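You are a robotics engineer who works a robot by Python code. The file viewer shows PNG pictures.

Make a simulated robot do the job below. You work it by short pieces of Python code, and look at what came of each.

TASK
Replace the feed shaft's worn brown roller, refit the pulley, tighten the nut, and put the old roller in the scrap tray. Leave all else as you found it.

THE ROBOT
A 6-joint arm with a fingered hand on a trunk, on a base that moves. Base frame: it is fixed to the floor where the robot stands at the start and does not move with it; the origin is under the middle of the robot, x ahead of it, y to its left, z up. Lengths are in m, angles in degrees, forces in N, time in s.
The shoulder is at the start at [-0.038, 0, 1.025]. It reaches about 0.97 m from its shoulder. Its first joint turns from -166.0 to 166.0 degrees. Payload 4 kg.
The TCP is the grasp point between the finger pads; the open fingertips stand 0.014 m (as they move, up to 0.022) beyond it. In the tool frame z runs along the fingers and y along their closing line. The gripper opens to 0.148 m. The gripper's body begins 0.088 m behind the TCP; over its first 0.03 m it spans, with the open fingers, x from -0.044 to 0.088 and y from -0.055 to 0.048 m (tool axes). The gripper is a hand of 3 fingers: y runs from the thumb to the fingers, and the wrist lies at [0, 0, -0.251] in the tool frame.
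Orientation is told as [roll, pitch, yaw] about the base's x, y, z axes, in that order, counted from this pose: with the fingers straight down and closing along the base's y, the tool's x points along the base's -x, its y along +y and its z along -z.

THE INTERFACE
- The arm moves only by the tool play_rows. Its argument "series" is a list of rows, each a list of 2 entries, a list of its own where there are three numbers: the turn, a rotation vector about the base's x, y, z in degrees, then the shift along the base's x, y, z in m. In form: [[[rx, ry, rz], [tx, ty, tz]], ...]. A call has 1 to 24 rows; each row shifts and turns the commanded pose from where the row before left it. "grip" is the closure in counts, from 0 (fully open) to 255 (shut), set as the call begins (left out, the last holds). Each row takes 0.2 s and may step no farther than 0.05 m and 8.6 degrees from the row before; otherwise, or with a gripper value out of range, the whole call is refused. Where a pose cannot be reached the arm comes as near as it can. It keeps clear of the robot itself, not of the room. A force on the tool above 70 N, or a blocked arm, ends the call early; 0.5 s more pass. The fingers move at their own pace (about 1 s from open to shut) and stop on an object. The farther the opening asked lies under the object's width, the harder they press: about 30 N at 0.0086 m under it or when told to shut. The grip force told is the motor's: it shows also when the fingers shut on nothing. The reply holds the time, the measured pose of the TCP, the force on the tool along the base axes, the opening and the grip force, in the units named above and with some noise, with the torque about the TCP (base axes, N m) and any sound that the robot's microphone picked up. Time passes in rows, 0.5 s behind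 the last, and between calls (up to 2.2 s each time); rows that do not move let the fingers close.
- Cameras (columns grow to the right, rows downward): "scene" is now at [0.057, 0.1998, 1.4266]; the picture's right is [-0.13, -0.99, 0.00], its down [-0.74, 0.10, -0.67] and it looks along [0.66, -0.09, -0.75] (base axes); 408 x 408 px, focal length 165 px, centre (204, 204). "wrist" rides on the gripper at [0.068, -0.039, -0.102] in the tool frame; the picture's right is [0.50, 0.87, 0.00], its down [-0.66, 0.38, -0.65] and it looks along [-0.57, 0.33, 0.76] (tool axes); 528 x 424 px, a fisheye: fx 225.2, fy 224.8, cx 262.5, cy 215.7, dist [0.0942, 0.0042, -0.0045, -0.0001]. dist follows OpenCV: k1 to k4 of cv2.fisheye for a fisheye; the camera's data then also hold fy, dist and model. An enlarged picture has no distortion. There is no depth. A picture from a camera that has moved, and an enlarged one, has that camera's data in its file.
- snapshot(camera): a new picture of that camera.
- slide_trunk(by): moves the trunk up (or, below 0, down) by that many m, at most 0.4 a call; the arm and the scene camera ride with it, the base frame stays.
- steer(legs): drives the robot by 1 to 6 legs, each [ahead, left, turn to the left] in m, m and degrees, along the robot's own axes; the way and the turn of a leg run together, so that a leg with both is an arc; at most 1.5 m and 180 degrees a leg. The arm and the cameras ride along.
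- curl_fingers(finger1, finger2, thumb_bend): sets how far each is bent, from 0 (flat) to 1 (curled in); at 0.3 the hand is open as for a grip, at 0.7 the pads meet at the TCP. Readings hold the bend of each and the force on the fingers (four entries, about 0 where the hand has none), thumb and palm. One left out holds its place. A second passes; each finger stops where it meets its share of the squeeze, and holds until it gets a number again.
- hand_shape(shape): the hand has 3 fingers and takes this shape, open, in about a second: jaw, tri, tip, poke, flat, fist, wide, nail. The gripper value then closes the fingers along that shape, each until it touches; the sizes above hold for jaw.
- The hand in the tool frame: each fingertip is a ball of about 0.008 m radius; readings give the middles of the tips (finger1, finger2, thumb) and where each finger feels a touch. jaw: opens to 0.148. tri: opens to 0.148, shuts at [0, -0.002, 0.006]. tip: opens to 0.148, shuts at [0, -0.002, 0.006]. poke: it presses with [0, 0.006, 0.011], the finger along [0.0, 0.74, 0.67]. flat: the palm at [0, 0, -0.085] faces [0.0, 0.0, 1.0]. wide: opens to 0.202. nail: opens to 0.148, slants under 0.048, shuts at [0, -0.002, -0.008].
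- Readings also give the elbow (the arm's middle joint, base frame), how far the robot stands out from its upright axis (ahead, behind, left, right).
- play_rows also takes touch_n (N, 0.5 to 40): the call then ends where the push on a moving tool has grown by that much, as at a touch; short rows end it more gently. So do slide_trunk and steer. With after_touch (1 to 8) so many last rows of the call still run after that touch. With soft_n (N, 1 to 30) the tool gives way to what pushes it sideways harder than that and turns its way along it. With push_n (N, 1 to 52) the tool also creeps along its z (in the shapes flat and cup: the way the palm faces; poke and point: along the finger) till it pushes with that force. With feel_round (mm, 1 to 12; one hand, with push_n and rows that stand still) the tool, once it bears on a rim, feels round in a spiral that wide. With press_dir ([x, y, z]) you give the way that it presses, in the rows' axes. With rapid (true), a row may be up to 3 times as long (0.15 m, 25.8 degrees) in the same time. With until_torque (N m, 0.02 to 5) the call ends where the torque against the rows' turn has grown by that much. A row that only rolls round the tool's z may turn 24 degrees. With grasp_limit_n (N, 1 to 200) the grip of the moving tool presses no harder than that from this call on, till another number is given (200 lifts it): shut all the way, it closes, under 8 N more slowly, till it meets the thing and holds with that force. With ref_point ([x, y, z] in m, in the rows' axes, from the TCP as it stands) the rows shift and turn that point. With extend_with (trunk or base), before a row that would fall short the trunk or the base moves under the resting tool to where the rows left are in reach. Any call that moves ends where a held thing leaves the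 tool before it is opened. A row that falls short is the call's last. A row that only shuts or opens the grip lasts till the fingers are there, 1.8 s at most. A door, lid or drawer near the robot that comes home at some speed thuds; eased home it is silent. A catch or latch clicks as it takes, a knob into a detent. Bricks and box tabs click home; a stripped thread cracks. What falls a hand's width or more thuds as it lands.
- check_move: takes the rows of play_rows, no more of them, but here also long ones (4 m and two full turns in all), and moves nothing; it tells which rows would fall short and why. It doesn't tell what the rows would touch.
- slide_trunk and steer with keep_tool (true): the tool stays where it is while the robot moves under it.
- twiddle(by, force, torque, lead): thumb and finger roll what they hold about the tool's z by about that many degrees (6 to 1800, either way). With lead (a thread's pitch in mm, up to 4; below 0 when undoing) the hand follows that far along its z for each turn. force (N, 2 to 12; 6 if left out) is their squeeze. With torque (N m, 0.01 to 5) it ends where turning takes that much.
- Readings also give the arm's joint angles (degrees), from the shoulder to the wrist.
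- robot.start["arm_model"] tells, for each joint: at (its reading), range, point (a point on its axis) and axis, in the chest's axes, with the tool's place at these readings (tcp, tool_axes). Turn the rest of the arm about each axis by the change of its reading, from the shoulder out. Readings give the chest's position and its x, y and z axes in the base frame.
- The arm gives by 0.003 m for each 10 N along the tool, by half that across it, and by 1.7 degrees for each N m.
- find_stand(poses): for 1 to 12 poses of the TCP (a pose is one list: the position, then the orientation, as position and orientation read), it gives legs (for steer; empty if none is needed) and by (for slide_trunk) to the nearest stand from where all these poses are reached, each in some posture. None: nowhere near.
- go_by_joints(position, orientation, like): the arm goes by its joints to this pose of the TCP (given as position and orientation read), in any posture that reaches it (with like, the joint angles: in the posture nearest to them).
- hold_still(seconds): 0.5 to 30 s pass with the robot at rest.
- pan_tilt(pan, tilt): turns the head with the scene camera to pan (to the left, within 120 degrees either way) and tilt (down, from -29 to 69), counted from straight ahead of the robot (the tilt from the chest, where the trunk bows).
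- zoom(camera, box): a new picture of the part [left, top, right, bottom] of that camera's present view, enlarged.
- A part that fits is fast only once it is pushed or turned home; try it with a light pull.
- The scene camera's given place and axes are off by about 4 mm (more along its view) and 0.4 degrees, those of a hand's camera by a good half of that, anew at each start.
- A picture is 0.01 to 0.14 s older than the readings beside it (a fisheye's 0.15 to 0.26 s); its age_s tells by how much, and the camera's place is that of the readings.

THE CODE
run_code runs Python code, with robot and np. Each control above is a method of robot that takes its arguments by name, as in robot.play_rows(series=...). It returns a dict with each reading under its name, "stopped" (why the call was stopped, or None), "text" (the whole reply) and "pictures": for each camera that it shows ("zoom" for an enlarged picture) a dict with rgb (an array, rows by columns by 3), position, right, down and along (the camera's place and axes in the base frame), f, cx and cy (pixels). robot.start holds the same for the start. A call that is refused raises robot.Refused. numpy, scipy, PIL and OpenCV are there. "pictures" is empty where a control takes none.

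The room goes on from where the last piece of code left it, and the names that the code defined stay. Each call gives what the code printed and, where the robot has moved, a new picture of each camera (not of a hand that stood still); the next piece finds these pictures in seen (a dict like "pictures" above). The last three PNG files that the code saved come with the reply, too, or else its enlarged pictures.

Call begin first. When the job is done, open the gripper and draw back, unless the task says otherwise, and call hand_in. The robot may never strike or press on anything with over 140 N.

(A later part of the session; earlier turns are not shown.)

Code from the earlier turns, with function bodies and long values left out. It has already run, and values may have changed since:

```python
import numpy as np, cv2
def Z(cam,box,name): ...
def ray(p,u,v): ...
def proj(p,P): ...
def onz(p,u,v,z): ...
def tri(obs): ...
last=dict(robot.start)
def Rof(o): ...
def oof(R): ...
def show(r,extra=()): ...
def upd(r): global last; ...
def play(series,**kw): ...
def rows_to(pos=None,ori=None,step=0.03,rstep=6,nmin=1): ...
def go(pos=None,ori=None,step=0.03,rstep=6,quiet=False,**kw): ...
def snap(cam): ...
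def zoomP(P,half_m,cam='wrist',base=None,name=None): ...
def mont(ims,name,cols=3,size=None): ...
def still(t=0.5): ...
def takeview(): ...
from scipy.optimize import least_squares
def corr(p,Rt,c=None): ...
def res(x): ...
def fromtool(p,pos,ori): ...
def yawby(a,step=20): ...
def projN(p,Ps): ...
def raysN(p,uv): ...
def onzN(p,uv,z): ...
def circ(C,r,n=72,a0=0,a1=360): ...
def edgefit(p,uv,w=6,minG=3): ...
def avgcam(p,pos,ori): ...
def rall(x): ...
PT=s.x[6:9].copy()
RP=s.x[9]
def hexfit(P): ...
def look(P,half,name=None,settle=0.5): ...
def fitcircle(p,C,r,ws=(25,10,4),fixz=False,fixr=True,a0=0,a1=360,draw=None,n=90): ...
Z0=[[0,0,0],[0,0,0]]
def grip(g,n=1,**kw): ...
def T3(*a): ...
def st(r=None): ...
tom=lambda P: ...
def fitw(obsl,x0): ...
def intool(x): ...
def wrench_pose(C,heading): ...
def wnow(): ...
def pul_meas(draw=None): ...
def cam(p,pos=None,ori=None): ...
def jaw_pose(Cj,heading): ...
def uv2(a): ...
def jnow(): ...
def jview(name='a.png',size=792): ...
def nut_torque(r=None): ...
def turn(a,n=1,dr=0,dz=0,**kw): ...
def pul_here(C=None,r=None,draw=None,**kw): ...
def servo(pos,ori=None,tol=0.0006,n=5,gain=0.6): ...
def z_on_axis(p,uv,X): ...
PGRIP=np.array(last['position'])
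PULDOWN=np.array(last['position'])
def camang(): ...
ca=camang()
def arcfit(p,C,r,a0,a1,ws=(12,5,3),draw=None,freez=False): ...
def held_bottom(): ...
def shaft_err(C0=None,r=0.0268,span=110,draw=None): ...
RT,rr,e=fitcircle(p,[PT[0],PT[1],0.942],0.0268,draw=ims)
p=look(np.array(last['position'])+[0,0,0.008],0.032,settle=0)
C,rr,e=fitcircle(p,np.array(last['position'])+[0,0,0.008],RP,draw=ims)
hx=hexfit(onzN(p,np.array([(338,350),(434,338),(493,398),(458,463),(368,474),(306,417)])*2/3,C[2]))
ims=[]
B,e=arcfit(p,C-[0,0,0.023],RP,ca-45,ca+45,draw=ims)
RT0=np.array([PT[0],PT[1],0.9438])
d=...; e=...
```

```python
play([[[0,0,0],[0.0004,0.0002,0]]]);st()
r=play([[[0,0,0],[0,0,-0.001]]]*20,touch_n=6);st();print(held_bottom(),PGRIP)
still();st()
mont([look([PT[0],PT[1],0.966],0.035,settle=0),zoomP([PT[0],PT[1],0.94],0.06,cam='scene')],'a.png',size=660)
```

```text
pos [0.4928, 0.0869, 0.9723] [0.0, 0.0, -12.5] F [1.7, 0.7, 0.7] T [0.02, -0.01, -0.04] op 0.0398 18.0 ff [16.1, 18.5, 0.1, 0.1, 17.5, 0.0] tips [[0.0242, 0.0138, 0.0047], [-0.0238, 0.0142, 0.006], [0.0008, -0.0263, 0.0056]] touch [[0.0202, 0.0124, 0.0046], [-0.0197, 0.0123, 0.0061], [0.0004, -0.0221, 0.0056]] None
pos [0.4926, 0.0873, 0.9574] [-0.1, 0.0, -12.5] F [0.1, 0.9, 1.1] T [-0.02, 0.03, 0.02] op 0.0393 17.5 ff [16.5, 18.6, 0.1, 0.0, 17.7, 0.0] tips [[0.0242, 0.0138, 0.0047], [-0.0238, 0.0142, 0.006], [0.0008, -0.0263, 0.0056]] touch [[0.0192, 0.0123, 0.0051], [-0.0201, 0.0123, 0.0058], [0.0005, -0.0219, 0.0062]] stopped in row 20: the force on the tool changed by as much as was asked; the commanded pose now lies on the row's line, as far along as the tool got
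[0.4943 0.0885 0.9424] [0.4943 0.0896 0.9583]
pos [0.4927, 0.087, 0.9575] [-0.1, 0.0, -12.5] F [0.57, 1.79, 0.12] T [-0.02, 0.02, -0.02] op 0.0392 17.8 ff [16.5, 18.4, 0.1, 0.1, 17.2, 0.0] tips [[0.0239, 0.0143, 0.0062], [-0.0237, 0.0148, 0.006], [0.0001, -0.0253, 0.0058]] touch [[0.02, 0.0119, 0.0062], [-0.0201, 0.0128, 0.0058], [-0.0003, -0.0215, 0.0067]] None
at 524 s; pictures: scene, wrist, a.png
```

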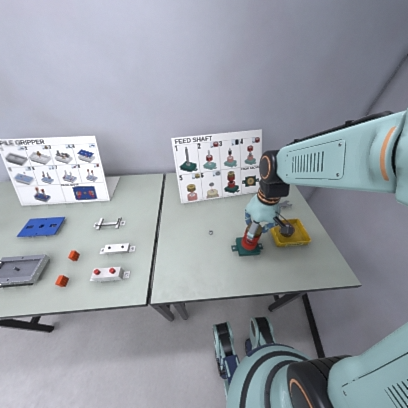

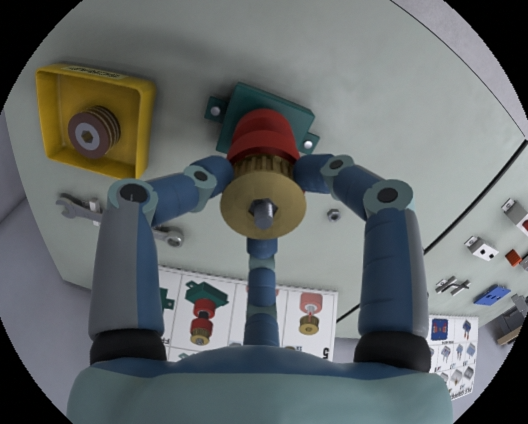

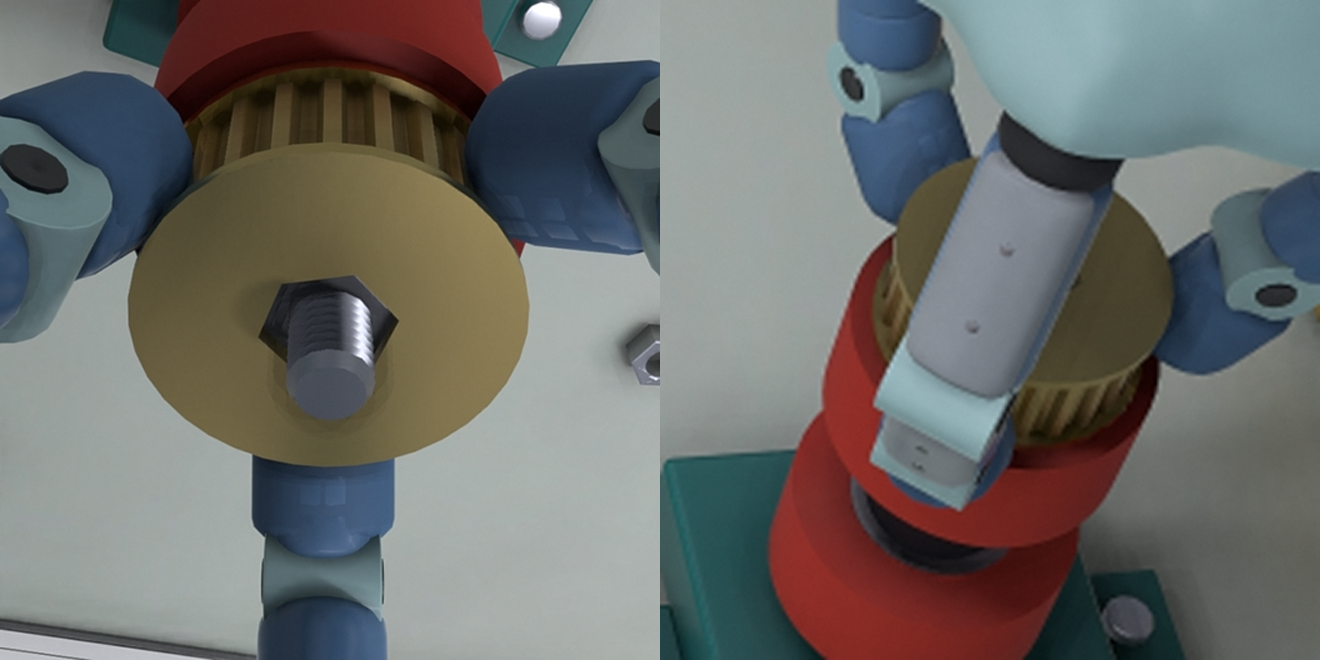

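```python
grip(165);grip(140)
play([[[0,0,0],[0,0,0.01]]]*6,touch_n=4)
ims=[];X,p=pul_here(draw=ims);print('pulley top',X,PT)
upd(robot.hand_shape(shape='tip'))
go([0.58,0.2194,1.02],[0,0,-15],quiet=True,grip=200)
go([0.58,0.2194,0.86],[0,0,-15],quiet=True);servo([0.58,0.2194,0.855],[0,0,-15],n=3)
p=look([0.58,0.2194,0.828],0.02);ims.append(p);mont(ims,'a.png',size=792);st()
```

```text
pulley top [0.4939 0.088  0.965 ] [0.4935 0.0882 0.9661]
servo 2 [0.5803, 0.2208, 0.8549] [-0.1, -0.1, -14.7]
pos [0.5804, 0.2208, 0.8548] [-0.1, -0.1, -14.7] F [0.34, 0.02, 0.17] T [-0.01, 0.0, -0.02] op 0.0312 0.0 ff [0.0, 0.1, 0.0, 0.0, 0.1, 0.0] tips [[0.0201, 0.0117, 0.0066], [-0.0206, 0.0122, 0.0055], [0.0003, -0.0238, 0.0057]] touch None None
at 535 s; pictures: scene, wrist, a.png
```

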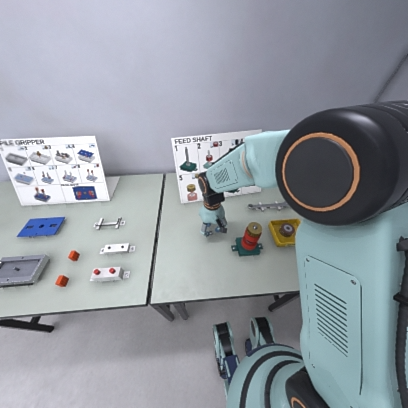

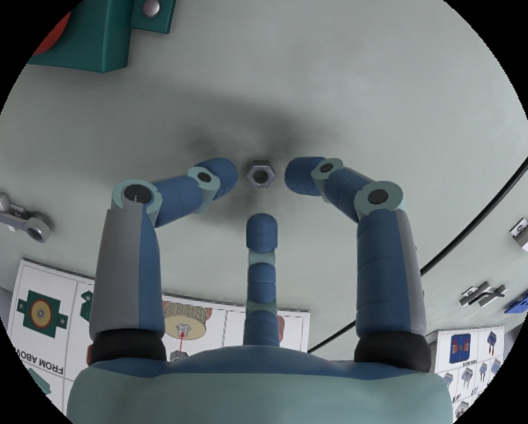

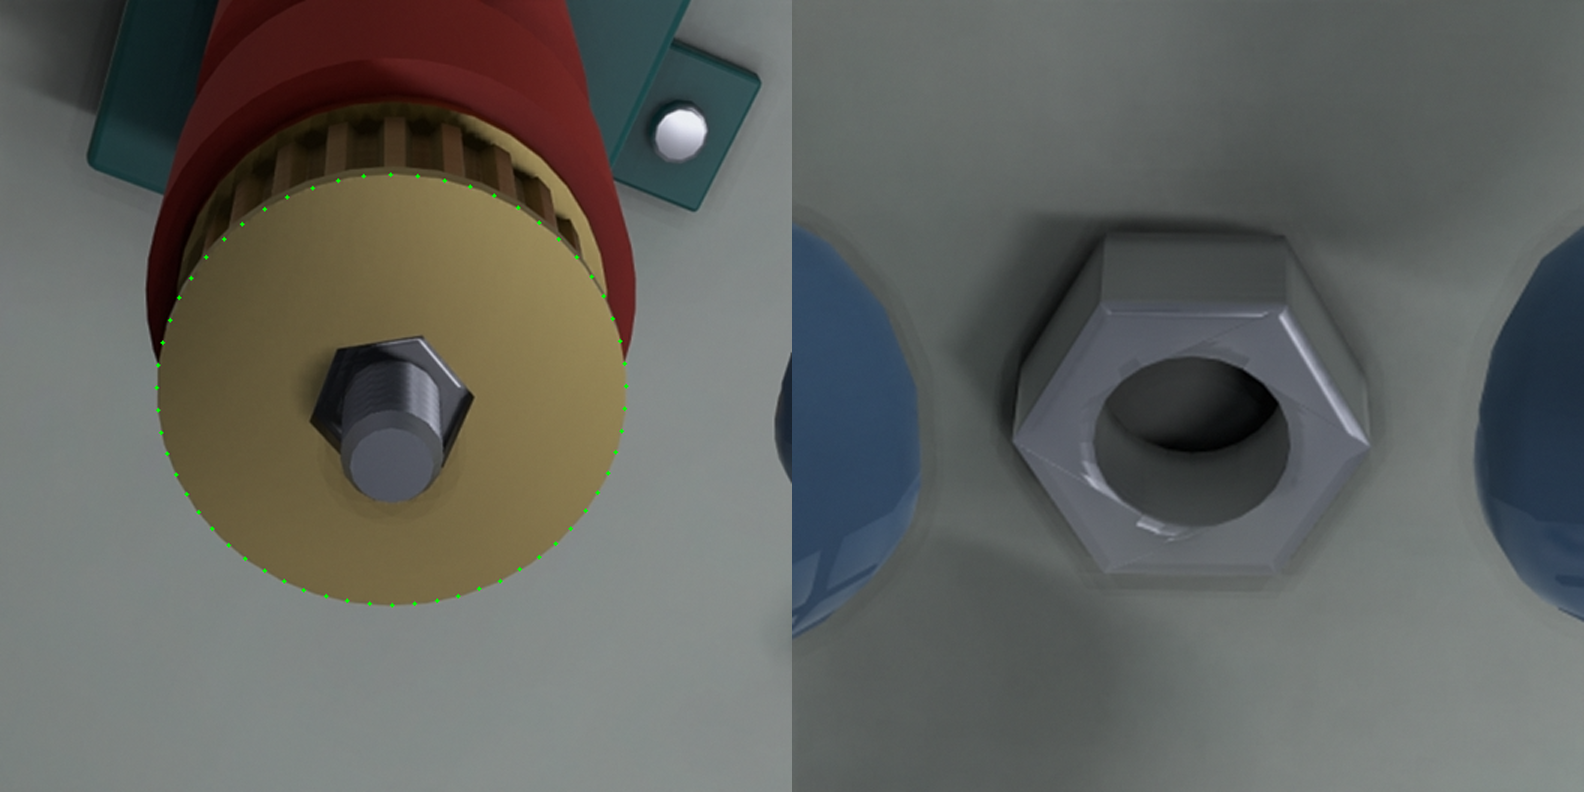

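```python
def hexpnp(p,uv,R,z0):
    t=least_squares(lambda z:hexfit(onzN(p,uv,z[0]))[1]-R,[z0],x_scale=1e-3,gtol=1e-15,xtol=1e-12,ftol=1e-15);return hexfit(onzN(p,uv,t.x[0]))
uv=(np.array([(1101,303),(1286,305),(1371,445),(1282,573),(1100,572),(1012,441)])-[792,0])*2/3
hn=hexpnp(p,uv,0.00978,0.83);print(hn,hexfit(onzN(p,uv,0.83)))
NC=hexfit(onzN(p,uv,0.829))[0]
grip(210)
servo([NC[0],NC[1],0.838],[0,0,hn[2]-60],tol=0.0007)
r=play([[[0,0,0],[0,0,-0.001]]]*10,touch_n=2);st()
r=play([Z0]*6,grip=255,grasp_limit_n=7,push_n=2);st()
p=look(NC,0.022,'a.png');st()
```

```text
(array([0.5811, 0.22  , 0.8297]), np.float64(0.009779999999999981), np.float64(44.88551398697889)) (array([0.581, 0.22 , 0.83 ]), np.float64(0.009757613350240679), np.float64(44.88551398697894))
servo 4 [0.5816, 0.22, 0.8369] [0.1, 0.3, -14.9]
pos [0.5811, 0.2203, 0.8348] [0.1, 0.3, -14.9] F [0.2, 0.3, 0.1] T [-0.01, -0.04, -0.02] op 0.0271 0.1 ff [0.1, 0.0, 0.1, 0.0, 0.2, 0.0] tips [[0.0178, 0.0103, 0.0066], [-0.018, 0.0113, 0.0062], [-0.0012, -0.0212, 0.0055]] touch None stopped in row 5: the force on the tool changed by as much as was asked; the commanded pose now lies on the row's line, as far along as the tool got
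pos [0.5828, 0.2218, 0.8367] [0.1, 0.2, -14.9] F [-0.13, 0.05, 1.87] T [-0.03, 0.0, 0.02] op 0.0142 7.2 ff [6.0, 6.2, 0.0, 0.1, 5.9, 0.0] tips [[0.0119, 0.0069, 0.0045], [-0.0128, 0.007, 0.005], [-0.0001, -0.0137, 0.0049]] touch [[0.0075, 0.0037, 0.007], [-0.0078, 0.0046, 0.0068], [-0.0002, -0.0076, 0.007]] None
pos [0.5828, 0.2218, 0.8367] [0.1, 0.3, -14.9] F [-0.03, 0.13, 2.52] T [0.04, 0.0, -0.01] op 0.0143 7.4 ff [6.1, 6.3, 0.0, 0.1, 6.0, 0.0] tips [[0.0119, 0.0069, 0.0045], [-0.0128, 0.007, 0.005], [-0.0001, -0.0137, 0.0049]] touch [[0.007, 0.0039, 0.0079], [-0.0075, 0.0044, 0.0067], [0.0002, -0.0076, 0.0068]] None
at 543 s; pictures: scene, wrist, a.png
```

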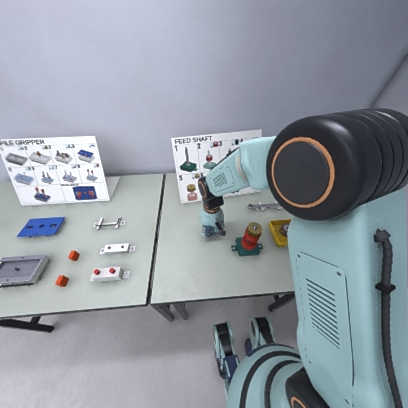

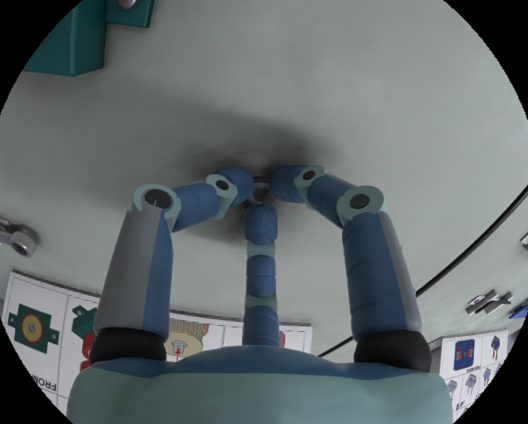

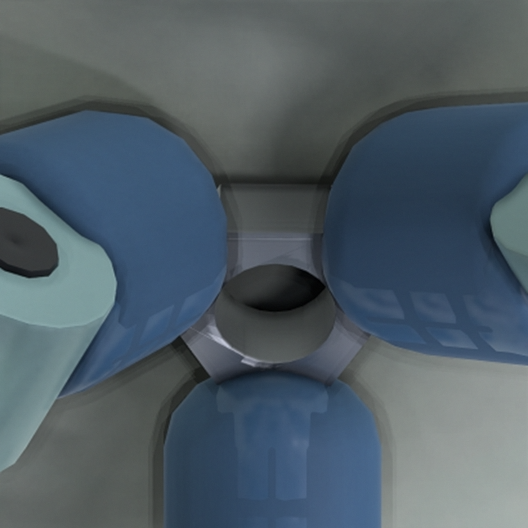

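```python
grip(212);st()
servo([NC[0],NC[1],0.835],None,tol=0.0007,n=3)
r=play([[[0,0,0],[0,0,-0.0005]]]*12,touch_n=3.5);st()
r=play([Z0]*6,grip=255,grasp_limit_n=7);st()
p=look(NC,0.022,'a.png');st()
```

```text
pos [0.5826, 0.2218, 0.8363] [0.1, 0.3, -14.9] F [0.09, 0.04, 2.12] T [-0.01, -0.03, 0.01] op 0.0265 0.1 ff [0.3, 0.4, 0.0, 0.1, 0.6, 0.0] tips [[0.0169, 0.009, 0.0055], [-0.0169, 0.0097, 0.0043], [0.0001, -0.0188, 0.0049]] touch [[0.0141, 0.0104, 0.014], [-0.0164, 0.0079, 0.0134], [-0.0032, -0.021, 0.0138]] None
servo 2 [0.5821, 0.219, 0.8353] [0.1, 0.2, -14.9]
pos [0.5814, 0.2199, 0.8341] [0.1, 0.2, -14.9] F [1.8, 0.4, 3.2] T [0.02, -0.05, -0.04] op 0.023 0.1 ff [0.3, 1.8, 0.0, 0.0, 0.7, 0.0] tips [[0.0176, 0.0092, 0.0065], [-0.0172, 0.0087, 0.0063], [-0.0006, -0.019, 0.0057]] touch [[0.0151, 0.0085, 0.0145], [-0.0163, 0.009, 0.0154], [-0.0019, -0.0196, 0.0144]] stopped in row 5: the force on the tool changed by as much as was asked; the commanded pose now lies on the row's line, as far along as the tool got
pos [0.5799, 0.2199, 0.8335] [0.1, 0.3, -14.9] F [-0.06, -0.29, 2.71] T [0.0, 0.01, 0.04] op 0.0147 6.8 ff [5.8, 6.1, 0.0, 0.0, 6.3, 0.0] tips [[0.0126, 0.0066, 0.0053], [-0.0132, 0.0071, 0.0055], [-0.0003, -0.0133, 0.0056]] touch [[0.0075, 0.0045, 0.007], [-0.0078, 0.0038, 0.0073], [0.0002, -0.0087, 0.0066]] None
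pos [0.5799, 0.2199, 0.8336] [0.1, 0.3, -14.9] F [0.44, -0.58, 2.12] T [-0.01, -0.01, 0.02] op 0.0147 7.3 ff [5.8, 6.1, 0.0, 0.0, 5.8, 0.1] tips [[0.0126, 0.0066, 0.0053], [-0.0132, 0.0071, 0.0055], [-0.0003, -0.0133, 0.0056]] touch [[0.0084, 0.0035, 0.007], [-0.0078, 0.0038, 0.0078], [-0.0002, -0.0084, 0.0066]] None
at 550 s; pictures: scene, wrist, a.png
```

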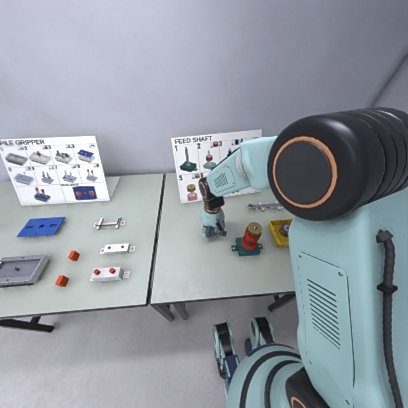

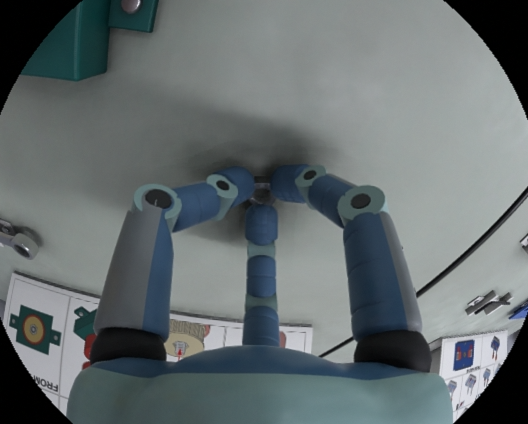

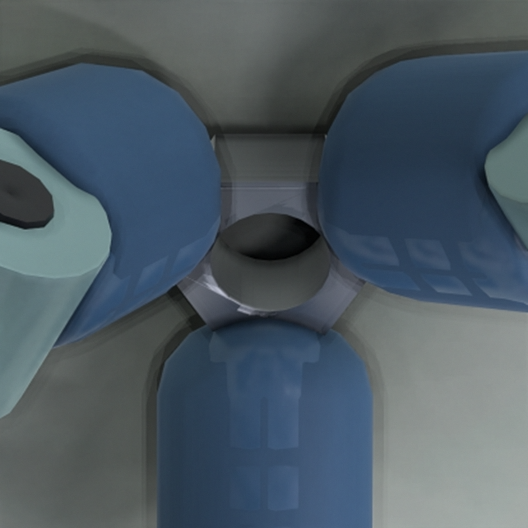

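```python
play([[[0,0,0],[0,0,0.002]]]*6);still(2);st()
pn=look(np.array(last['position'])-[0,0,0.008],0.018,settle=0);mont([pn],'a.png',size=792)
```

```text
pos [0.5813, 0.2192, 0.8453] [0.1, 0.3, -14.9] F [0.11, -0.02, 0.02] T [0.01, 0.02, -0.01] op 0.0149 6.9 ff [5.1, 5.2, 0.1, 0.0, 5.2, 0.0] tips [[0.0126, 0.0066, 0.0053], [-0.0132, 0.0071, 0.0055], [0.0004, -0.0144, 0.0053]] touch [[0.0065, 0.0043, 0.0064], [-0.0082, 0.004, 0.0073], [-0.0006, -0.0076, 0.007]] None
at 553 s; pictures: scene, wrist, a.png
```

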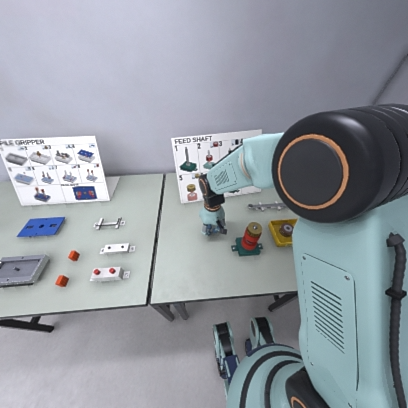

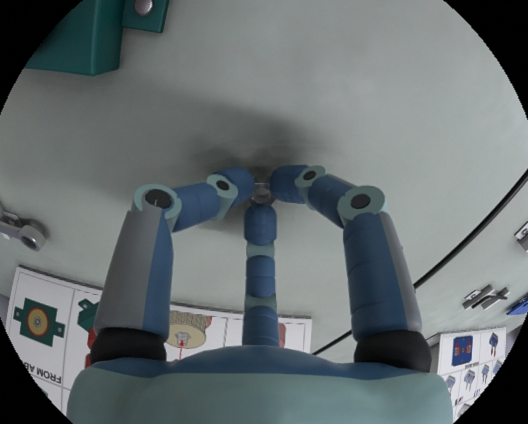

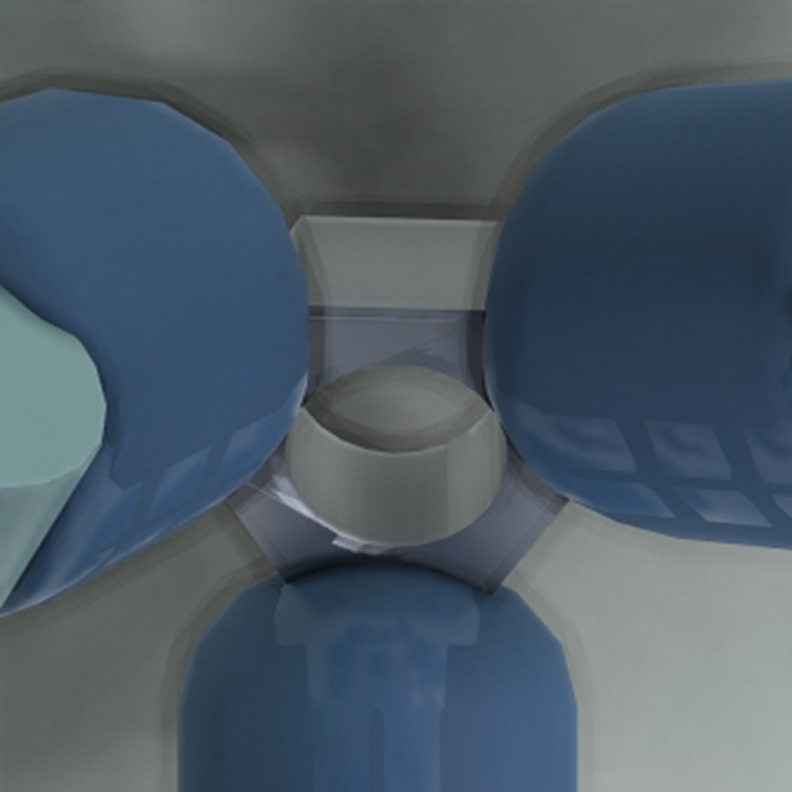

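```python
def nut_in_hand(draw=None):
    tcp=np.array(last['position']);p=look(tcp-[0,0,0.008],0.018,settle=0)
    C0=tcp+Rof(last['orientation'])@nh
    C,rr,e=fitcircle(p,C0,0.00537,ws=(10,5,3),draw=draw,n=120);return C,e,p
a=np.linspace(0,2*np.pi,40,endpoint=False)
uv=np.c_[396+108*np.cos(a),456+91*np.sin(a)]*2/3
t=least_squares(lambda y:np.linalg.norm(onzN(pn,uv,y[2])[:,:2]-y[:2],axis=1)-0.00537,np.array(last['position'])-[0,0,0.005],x_scale=1e-3)
nh=Rof(last['orientation']).T@(t.x-last['position']);print(nh)
ims=[];C,e,_=nut_in_hand(ims);print(Rof(last['orientation']).T@(C-last['position']),e)
go([0.58,0.22,1.01],None,step=0.02,quiet=True)
go([PT[0],PT[1],1.01],[0,0,-14],step=0.015,quiet=True)
go([PT[0],PT[1],0.996],[0,0,-14],step=0.01,quiet=True);still();st()
C,e,_=nut_in_hand(ims);print(Rof(last['orientation']).T@(C-last['position']),e,C)
pp=look(PT,0.034,settle=0);X,e=arcfit(pp,PT,RP,ca-70,ca+70,draw=ims);print(X,e)
mont(ims,'a.png',size=528)
```

```text
[-0.0021  0.0011  0.0068]
[-0.0011  0.0006  0.0051] 0.022251195166554834
STOP stopped in row 4: the held thing left the tool; the commanded pose is now the measured one
pos [0.491, 0.0875, 0.9948] [0.4, -0.4, -13.9] F [0.15, -0.16, -0.14] T [0.01, -0.02, 0.01] op 0.0002 7.3 ff [0.0, 0.1, 0.1, 0.0, 0.0, 0.1] tips [[0.0053, 0.0041, 0.0066], [-0.0058, 0.0044, 0.0056], [0.0001, -0.0063, 0.0067]] touch None None
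[ 0.0149 -0.0076 -0.0177] 0.019150734878082762 [0.4746 0.0836 1.0124]
[0.4926 0.0872 0.9661] 0.0474965622321577
at 561 s; pictures: scene, wrist, a.png
```

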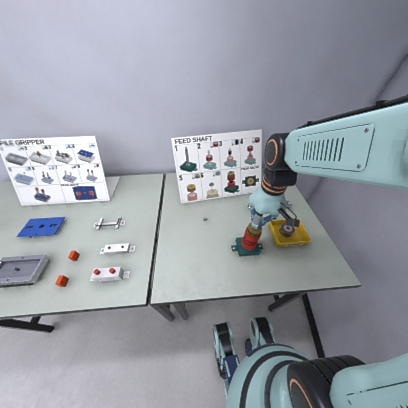

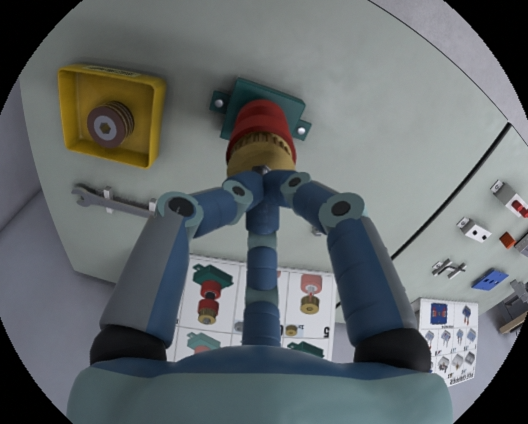

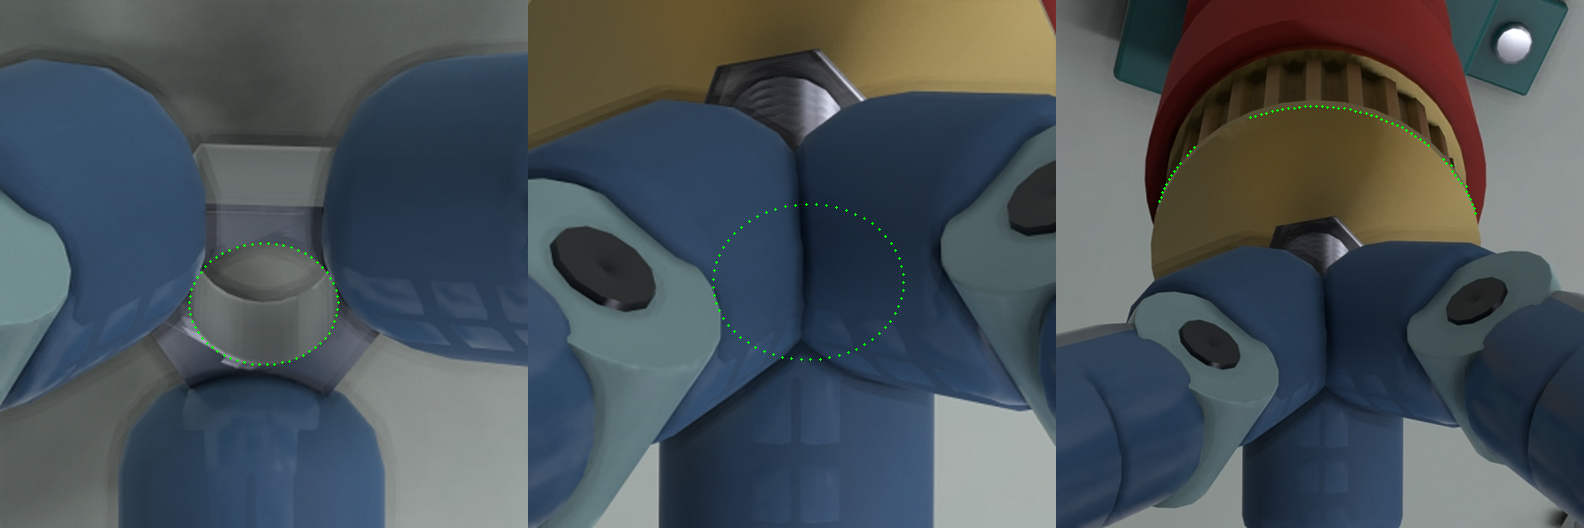

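```python
S=snap('scene');NF=onz(S,205.5,219,0.826);print(NF)
go([PT[0],PT[1],1.03],None,quiet=True,grip=170)
go([NF[0]-0.02,NF[1],1.02],[0,0,-14],quiet=True)
go([NF[0],NF[1],0.89],[0,0,-14],quiet=True)
p=look(NF,0.03,'a.png');st()
```

```text
[0.651  0.2291 0.826 ]
pos [0.6511, 0.2279, 0.8912] [-0.1, 0.0, -14.0] F [-0.11, -0.49, -0.08] T [0.01, 0.01, -0.03] op 0.0485 0.1 ff [0.1, 0.0, 0.1, 0.1, 0.0, 0.0] tips [[0.0284, 0.0161, 0.0064], [-0.0281, 0.0164, 0.0067], [-0.0004, -0.0327, 0.0065]] touch None None
at 565 s; pictures: scene, wrist, a.png
```

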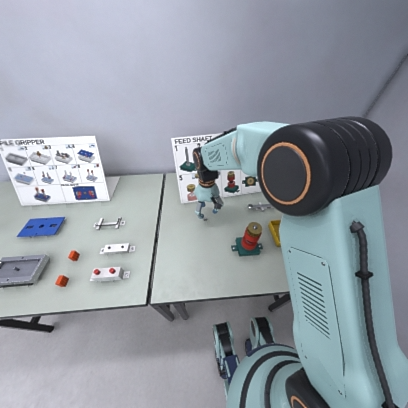

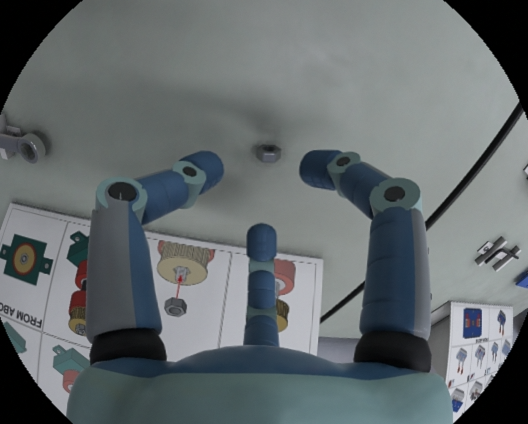

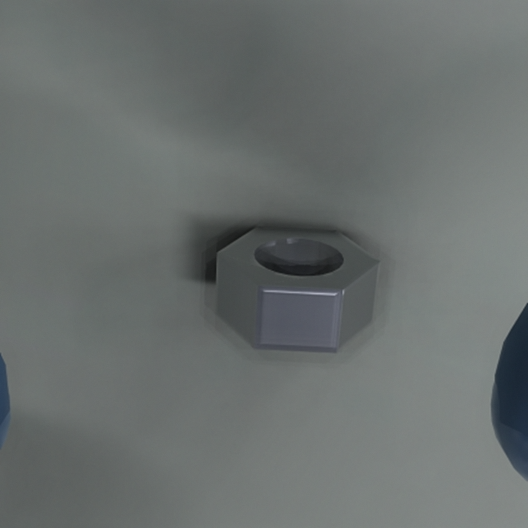

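```python
Q=onzN(p,[(259,288),(343,290),(337,352),(256,349)],0.839);NS=Q.mean(0);ax=(Q[2]+Q[3]-Q[0]-Q[1])/2;print(NS,np.linalg.norm(ax),np.linalg.norm(Q[1]-Q[0]))
ang=np.degrees(np.arctan2(ax[1],ax[0]));print(ang)
grip(150);yaw=ang-30
f2=Rof([0,0,yaw])@np.array(last['fingertips'][1]);print(f2)
start=NS+uv2(ang)*0.019-f2;start[2]=0.8405
go(start+[0,0,0.03],[0,0,yaw],quiet=True);go(start,None,step=0.01,quiet=True);servo(start,[0,0,yaw],tol=0.001,n=3)
r=play([[[0,0,0],-0.001*uv2(ang)]]*16,touch_n=3);st()
p=look(NS-0.01*uv2(ang)-[0,0,0.01],0.03,'a.png')
```

```text
[0.6497 0.2328 0.839 ] 0.007748108783323197 0.009666320401753612
13.488141399217147
[ 0.0378  0.0094 -0.0058]
servo 2 [0.6294, 0.2284, 0.8406] [-0.1, 0.0, -16.5]
pos [0.6139, 0.2247, 0.841] [0.0, 0.0, -16.5] F [-0.7, 0.5, 0.5] T [-0.02, 0.03, -0.01] op 0.0603 0.0 ff [0.1, 0.1, 0.0, 0.0, 0.1, 0.0] tips [[0.0328, 0.0191, 0.0063], [-0.0336, 0.0198, 0.0058], [0.0005, -0.0381, 0.0068]] touch None None
at 573 s; pictures: scene, wrist, a.png
```

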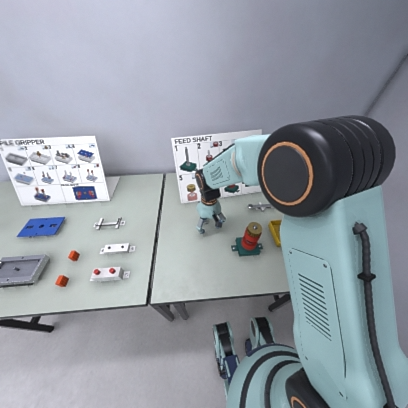

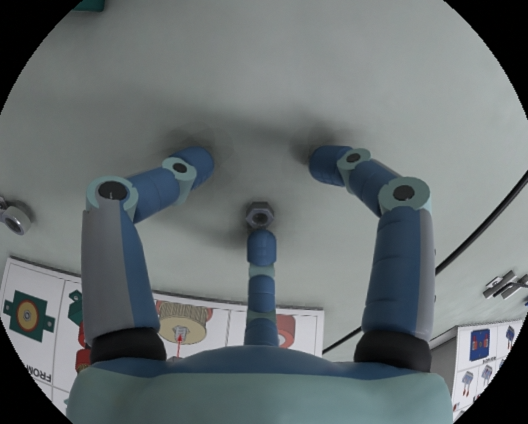

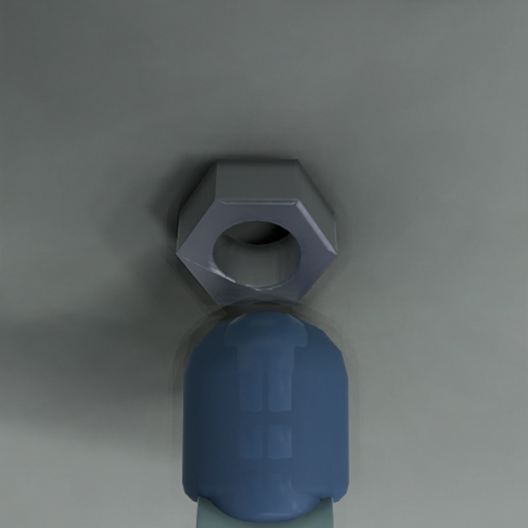

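```python
_go=go
def go(*a,**k):
    r=_go(*a,**k)
    if r['stopped']: raise RuntimeError(r['stopped'])
    return r
play([[[0,0,0],[0,0,0.01]]]*3)
upd(robot.hand_shape(shape='nail'))
NC=NS-0.0125*uv2(ang);go([NC[0],NC[1],0.855],[0,0,-16.5],grip=203,quiet=True)
go([NC[0],NC[1],0.842],[0,0,-16.5],step=0.005,quiet=True)
p=look([NC[0],NC[1],0.828],0.02);mont([p],'a.png',size=792);st()
```

```text
pos [0.6389, 0.2286, 0.8435] [0.0, -0.4, -16.6] F [-0.18, 0.11, -0.42] T [0.01, 0.0, 0.01] op 0.0322 0.1 ff [0.1, 0.0, 0.0, 0.1, 0.1, 0.1] tips [[0.0182, 0.0107, -0.0076], [-0.0199, 0.0114, -0.0079], [0.0, -0.0269, -0.0074]] touch None None
at 577 s; pictures: scene, wrist, a.png
```

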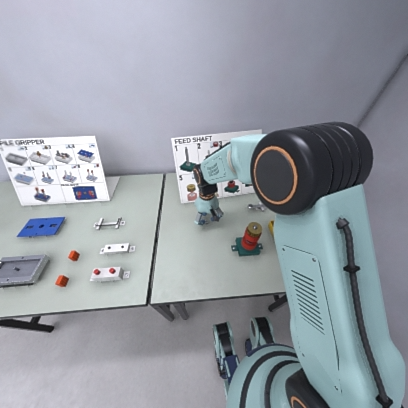

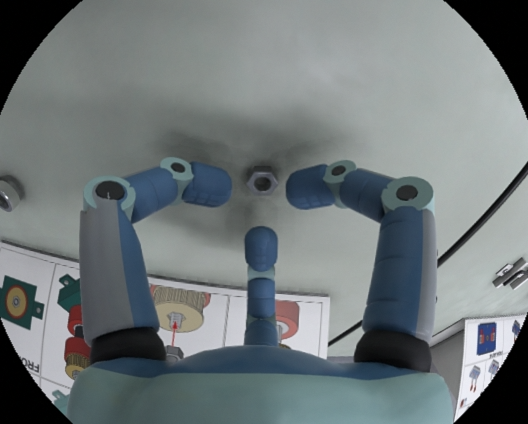

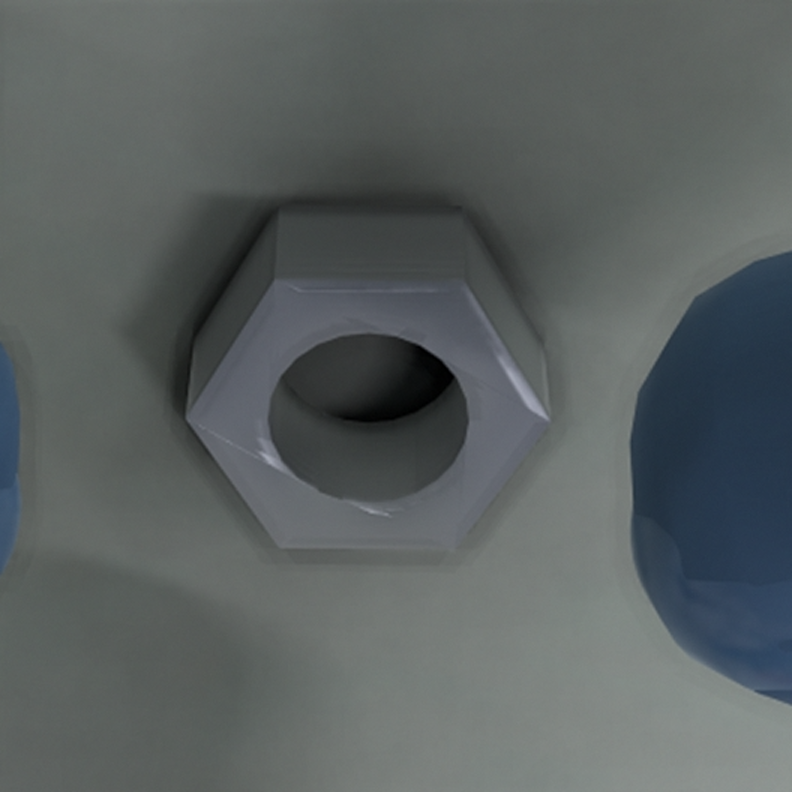

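```python
uv=np.array([(274,279),(467,281),(551,419),(457,549),(279,548),(186,417)])*2/3
hn=hexpnp(p,uv,0.00978,0.83);print(hn)
NC=hn[0];yw=hn[2]-60
tg=NC-Rof([0,0,yw])@np.array([-0.0005,-0.0015,0]);tg[2]=0.8255
go([tg[0],tg[1],0.83],[0,0,yw],step=0.005,quiet=True);servo(tg,[0,0,yw],tol=0.0008,n=4);st()
r=play([Z0]*10,push_n=3);st()
r=play([Z0]*8,grip=255,grasp_limit_n=5,push_n=3);st()
ims=[look(NC,0.022,settle=0)]
r=play([[[0,0,0],[0,0,0.008]]]*2);still(2);st()
ims.append(look(np.array(last['position'])+[0,0,0.005],0.022,settle=0));mont(ims,'a.png',size=792)
```

```text
(array([0.6375, 0.2286, 0.8302]), np.float64(0.009779999999999985), np.float64(43.297590353042196))
servo 3 [0.6365, 0.2289, 0.8249] [0.0, -0.4, -17.1]
pos [0.6365, 0.2289, 0.8249] [0.0, -0.4, -17.1] F [0.3, -0.2, 0.0] T [0.05, 0.02, -0.04] op 0.0304 0.0 ff [0.0, 0.0, 0.1, 0.0, 0.0, 0.0] tips [[0.0197, 0.0121, -0.0077], [-0.0194, 0.0102, -0.0076], [0.0002, -0.0237, -0.0081]] touch None None
pos [0.637, 0.2287, 0.8199] [-0.1, -0.5, -16.9] F [0.08, 0.03, 1.31] T [0.03, 0.03, -0.02] op 0.0305 0.1 ff [1.5, 0.9, 0.0, 0.0, 0.6, 0.0] tips [[0.0196, 0.0113, -0.0089], [-0.0199, 0.0111, -0.0084], [0.0001, -0.0228, -0.0081]] touch [[0.0182, 0.0083, -0.0009], [-0.015, 0.0115, -0.0004], [0.0005, -0.023, -0.0011]] None
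pos [0.6368, 0.2288, 0.8196] [-0.1, -0.5, -16.9] F [0.05, 0.27, 2.87] T [0.02, 0.0, 0.0] op 0.0143 5.2 ff [5.0, 5.5, 0.0, 0.0, 4.0, 0.0] tips [[0.0123, 0.007, -0.0088], [-0.0117, 0.0071, -0.0081], [0.0001, -0.0152, -0.0094]] touch [[0.0074, 0.0055, -0.007], [-0.0085, 0.005, -0.0068], [-0.0001, -0.0089, -0.0078]] None
pos [0.6379, 0.2293, 0.8333] [-0.1, -0.5, -16.9] F [0.14, -0.06, -0.03] T [0.0, -0.02, 0.02] op 0.0142 4.9 ff [3.9, 4.0, 0.0, 0.0, 3.8, 0.1] tips [[0.0123, 0.007, -0.0088], [-0.012, 0.0072, -0.0081], [0.0001, -0.0152, -0.0094]] touch [[0.0066, 0.0036, -0.0088], [-0.0075, 0.0037, -0.0088], [0.0005, -0.0084, -0.009]] None
at 588 s; pictures: scene, wrist, a.png
```

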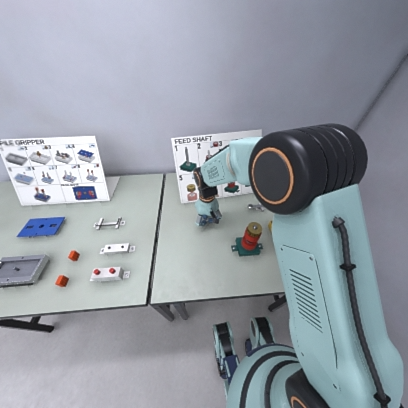

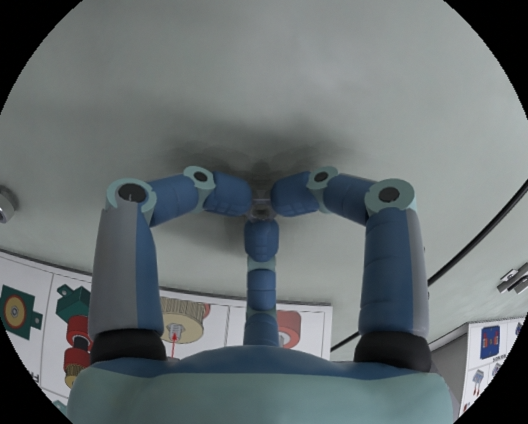

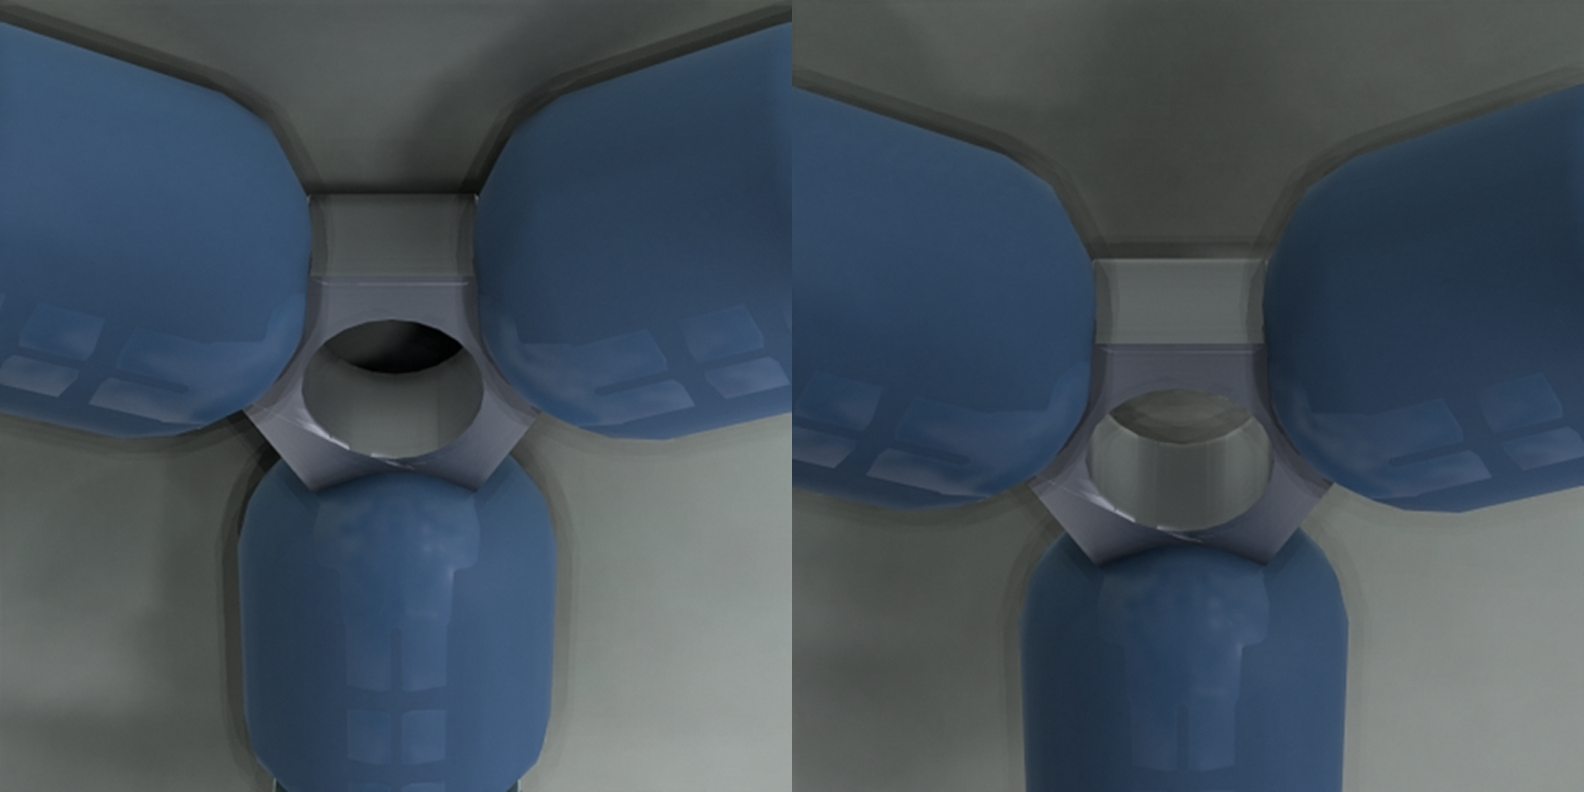

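```python
nh=np.array([-0.0005,0.0,-0.0105]);ims=[]
def nut_in_hand(draw=None):
    tcp=np.array(last['position']);C0=tcp+Rof(last['orientation'])@nh;p=look(C0-[0,0,0.003],0.018,settle=0)
    C,rr,e=fitcircle(p,C0,0.00537,ws=(14,6,3),draw=draw,n=120);return C,e,p
def nih():
    C,e,p=nut_in_hand(ims);v=Rof(last['orientation']).T@(C-last['position']);uv=projN(p,[C])[0]
    d=ray(p,*uv)[1];print('nut in tool',v,round(e,3),last['opening'],last['touch']);return v
nh=nih()
for i in range(2):
    play([[[0,0,0],[-0.01,0,0.002]]]*3+[[[0,0,0],[0.0,0,-0.002]]]*3);still(3);nih()
mont(ims,'a.png')
```

```text
nut in tool [-0.0006 -0.0002 -0.0106] 0.024 0.0142 [[0.0066, 0.0036, -0.0088], [-0.0075, 0.0037, -0.0088], [0.0005, -0.0084, -0.009]]
nut in tool [-0.0006 -0.0002 -0.0106] 0.028 0.0142 [[0.007, 0.004, -0.0091], [-0.0062, 0.0042, -0.0089], [0.0001, -0.0092, -0.0088]]
nut in tool [-0.0002 -0.0007 -0.0111] 0.022 0.0144 [[0.0066, 0.0049, -0.0095], [-0.0074, 0.0042, -0.0084], [0.0003, -0.0094, -0.0087]]
at 597 s; pictures: scene, wrist, a.png
```

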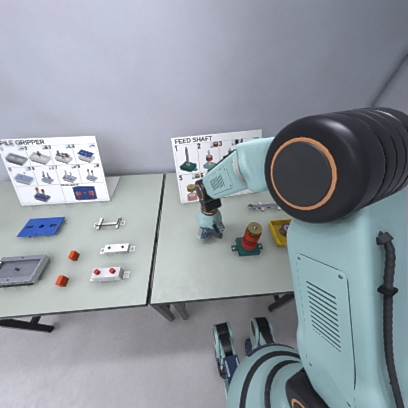

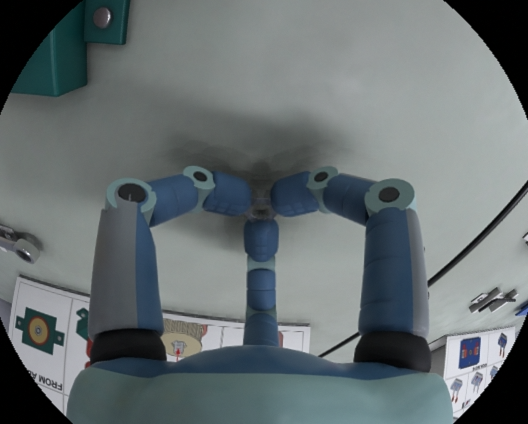

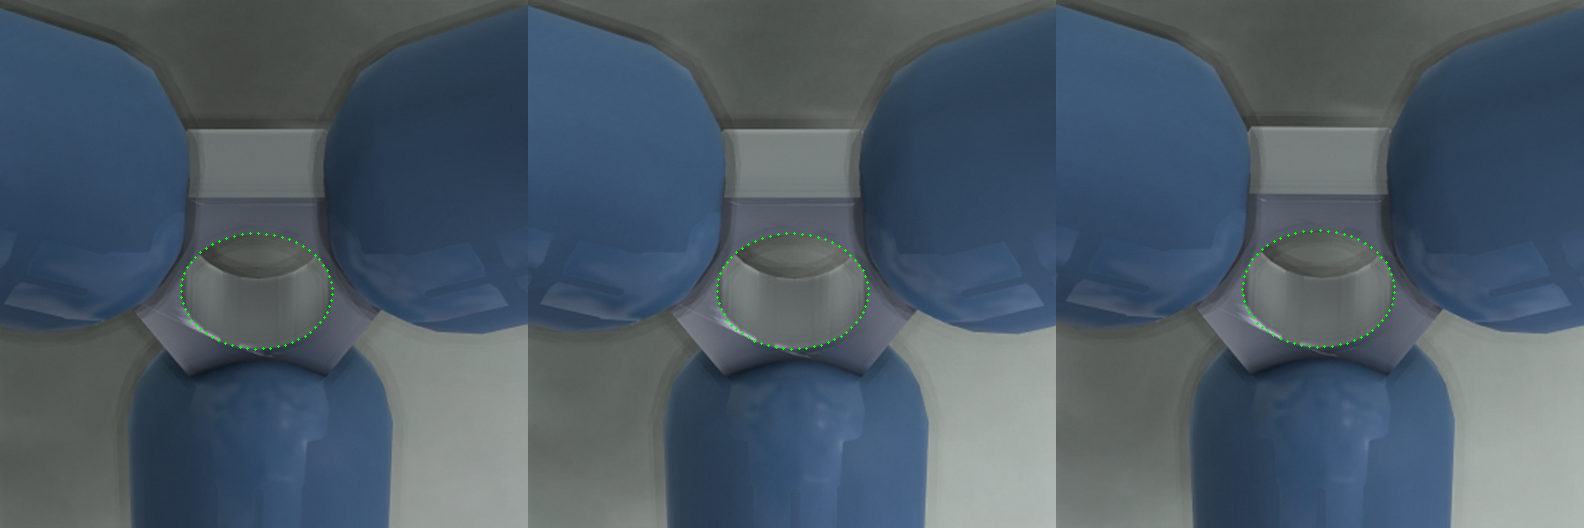

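```python
ims=[]
go([0.57,0.21,0.92],None,step=0.008,quiet=True);nih()
go([0.56,0.19,1.0],None,step=0.008,quiet=True);nih()
go([PT[0],PT[1],1.0],[0,0,-14],step=0.008,quiet=True)
go([PT[0],PT[1],0.980],[0,0,-14],step=0.005,quiet=True);still()
nh=nih();ca=camang()
def nut_err():
    still();C=np.array(last['position'])+Rof(last['orientation'])@nh
    pp=look(PT,0.034,settle=0);X,e=arcfit(pp,PT,RP,ca-55,ca+55,draw=ims);return (X-C)[:2],C
for i in range(5):
    d,C=nut_err();print(d*1000,C,last['orientation'])
    if np.linalg.norm(d)<0.0003: break
    play([[[0,0,0],np.r_[d*0.5,0]]])
mont([ims[2],ims[-1]],'a.png',size=660)
```

```text
nut in tool [-0.0001 -0.0007 -0.0111] 0.023 0.0144 [[0.0073, 0.0042, -0.0093], [-0.0074, 0.0042, -0.0087], [0.0003, -0.0089, -0.0088]]
nut in tool [-0.0002 -0.0007 -0.0112] 0.019 0.0145 [[0.0075, 0.0038, -0.0086], [-0.0072, 0.0037, -0.0088], [0.0001, -0.0089, -0.0087]]
nut in tool [-0.0007 -0.0004 -0.0102] 0.018 0.0142 [[0.0073, 0.004, -0.0088], [-0.0075, 0.004, -0.0084], [0.0001, -0.0091, -0.0088]]
[-3.2596  0.497 ] [0.4968 0.0872 0.989 ] [0.0, -0.2, -14.0]
[-0.9102  0.3348] [0.4934 0.0872 0.9889] [0.0, -0.2, -14.0]
[-0.9478  0.3414] [0.4934 0.0872 0.9889] [0.0, -0.2, -14.0]
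[ 0.3712 -0.832 ] [0.4935 0.0886 0.9894] [0.0, -0.2, -14.0]
[ 0.3749 -0.806 ] [0.4919 0.0882 0.9906] [0.0, -0.2, -14.0]
at 613 s; pictures: scene, wrist, a.png
```

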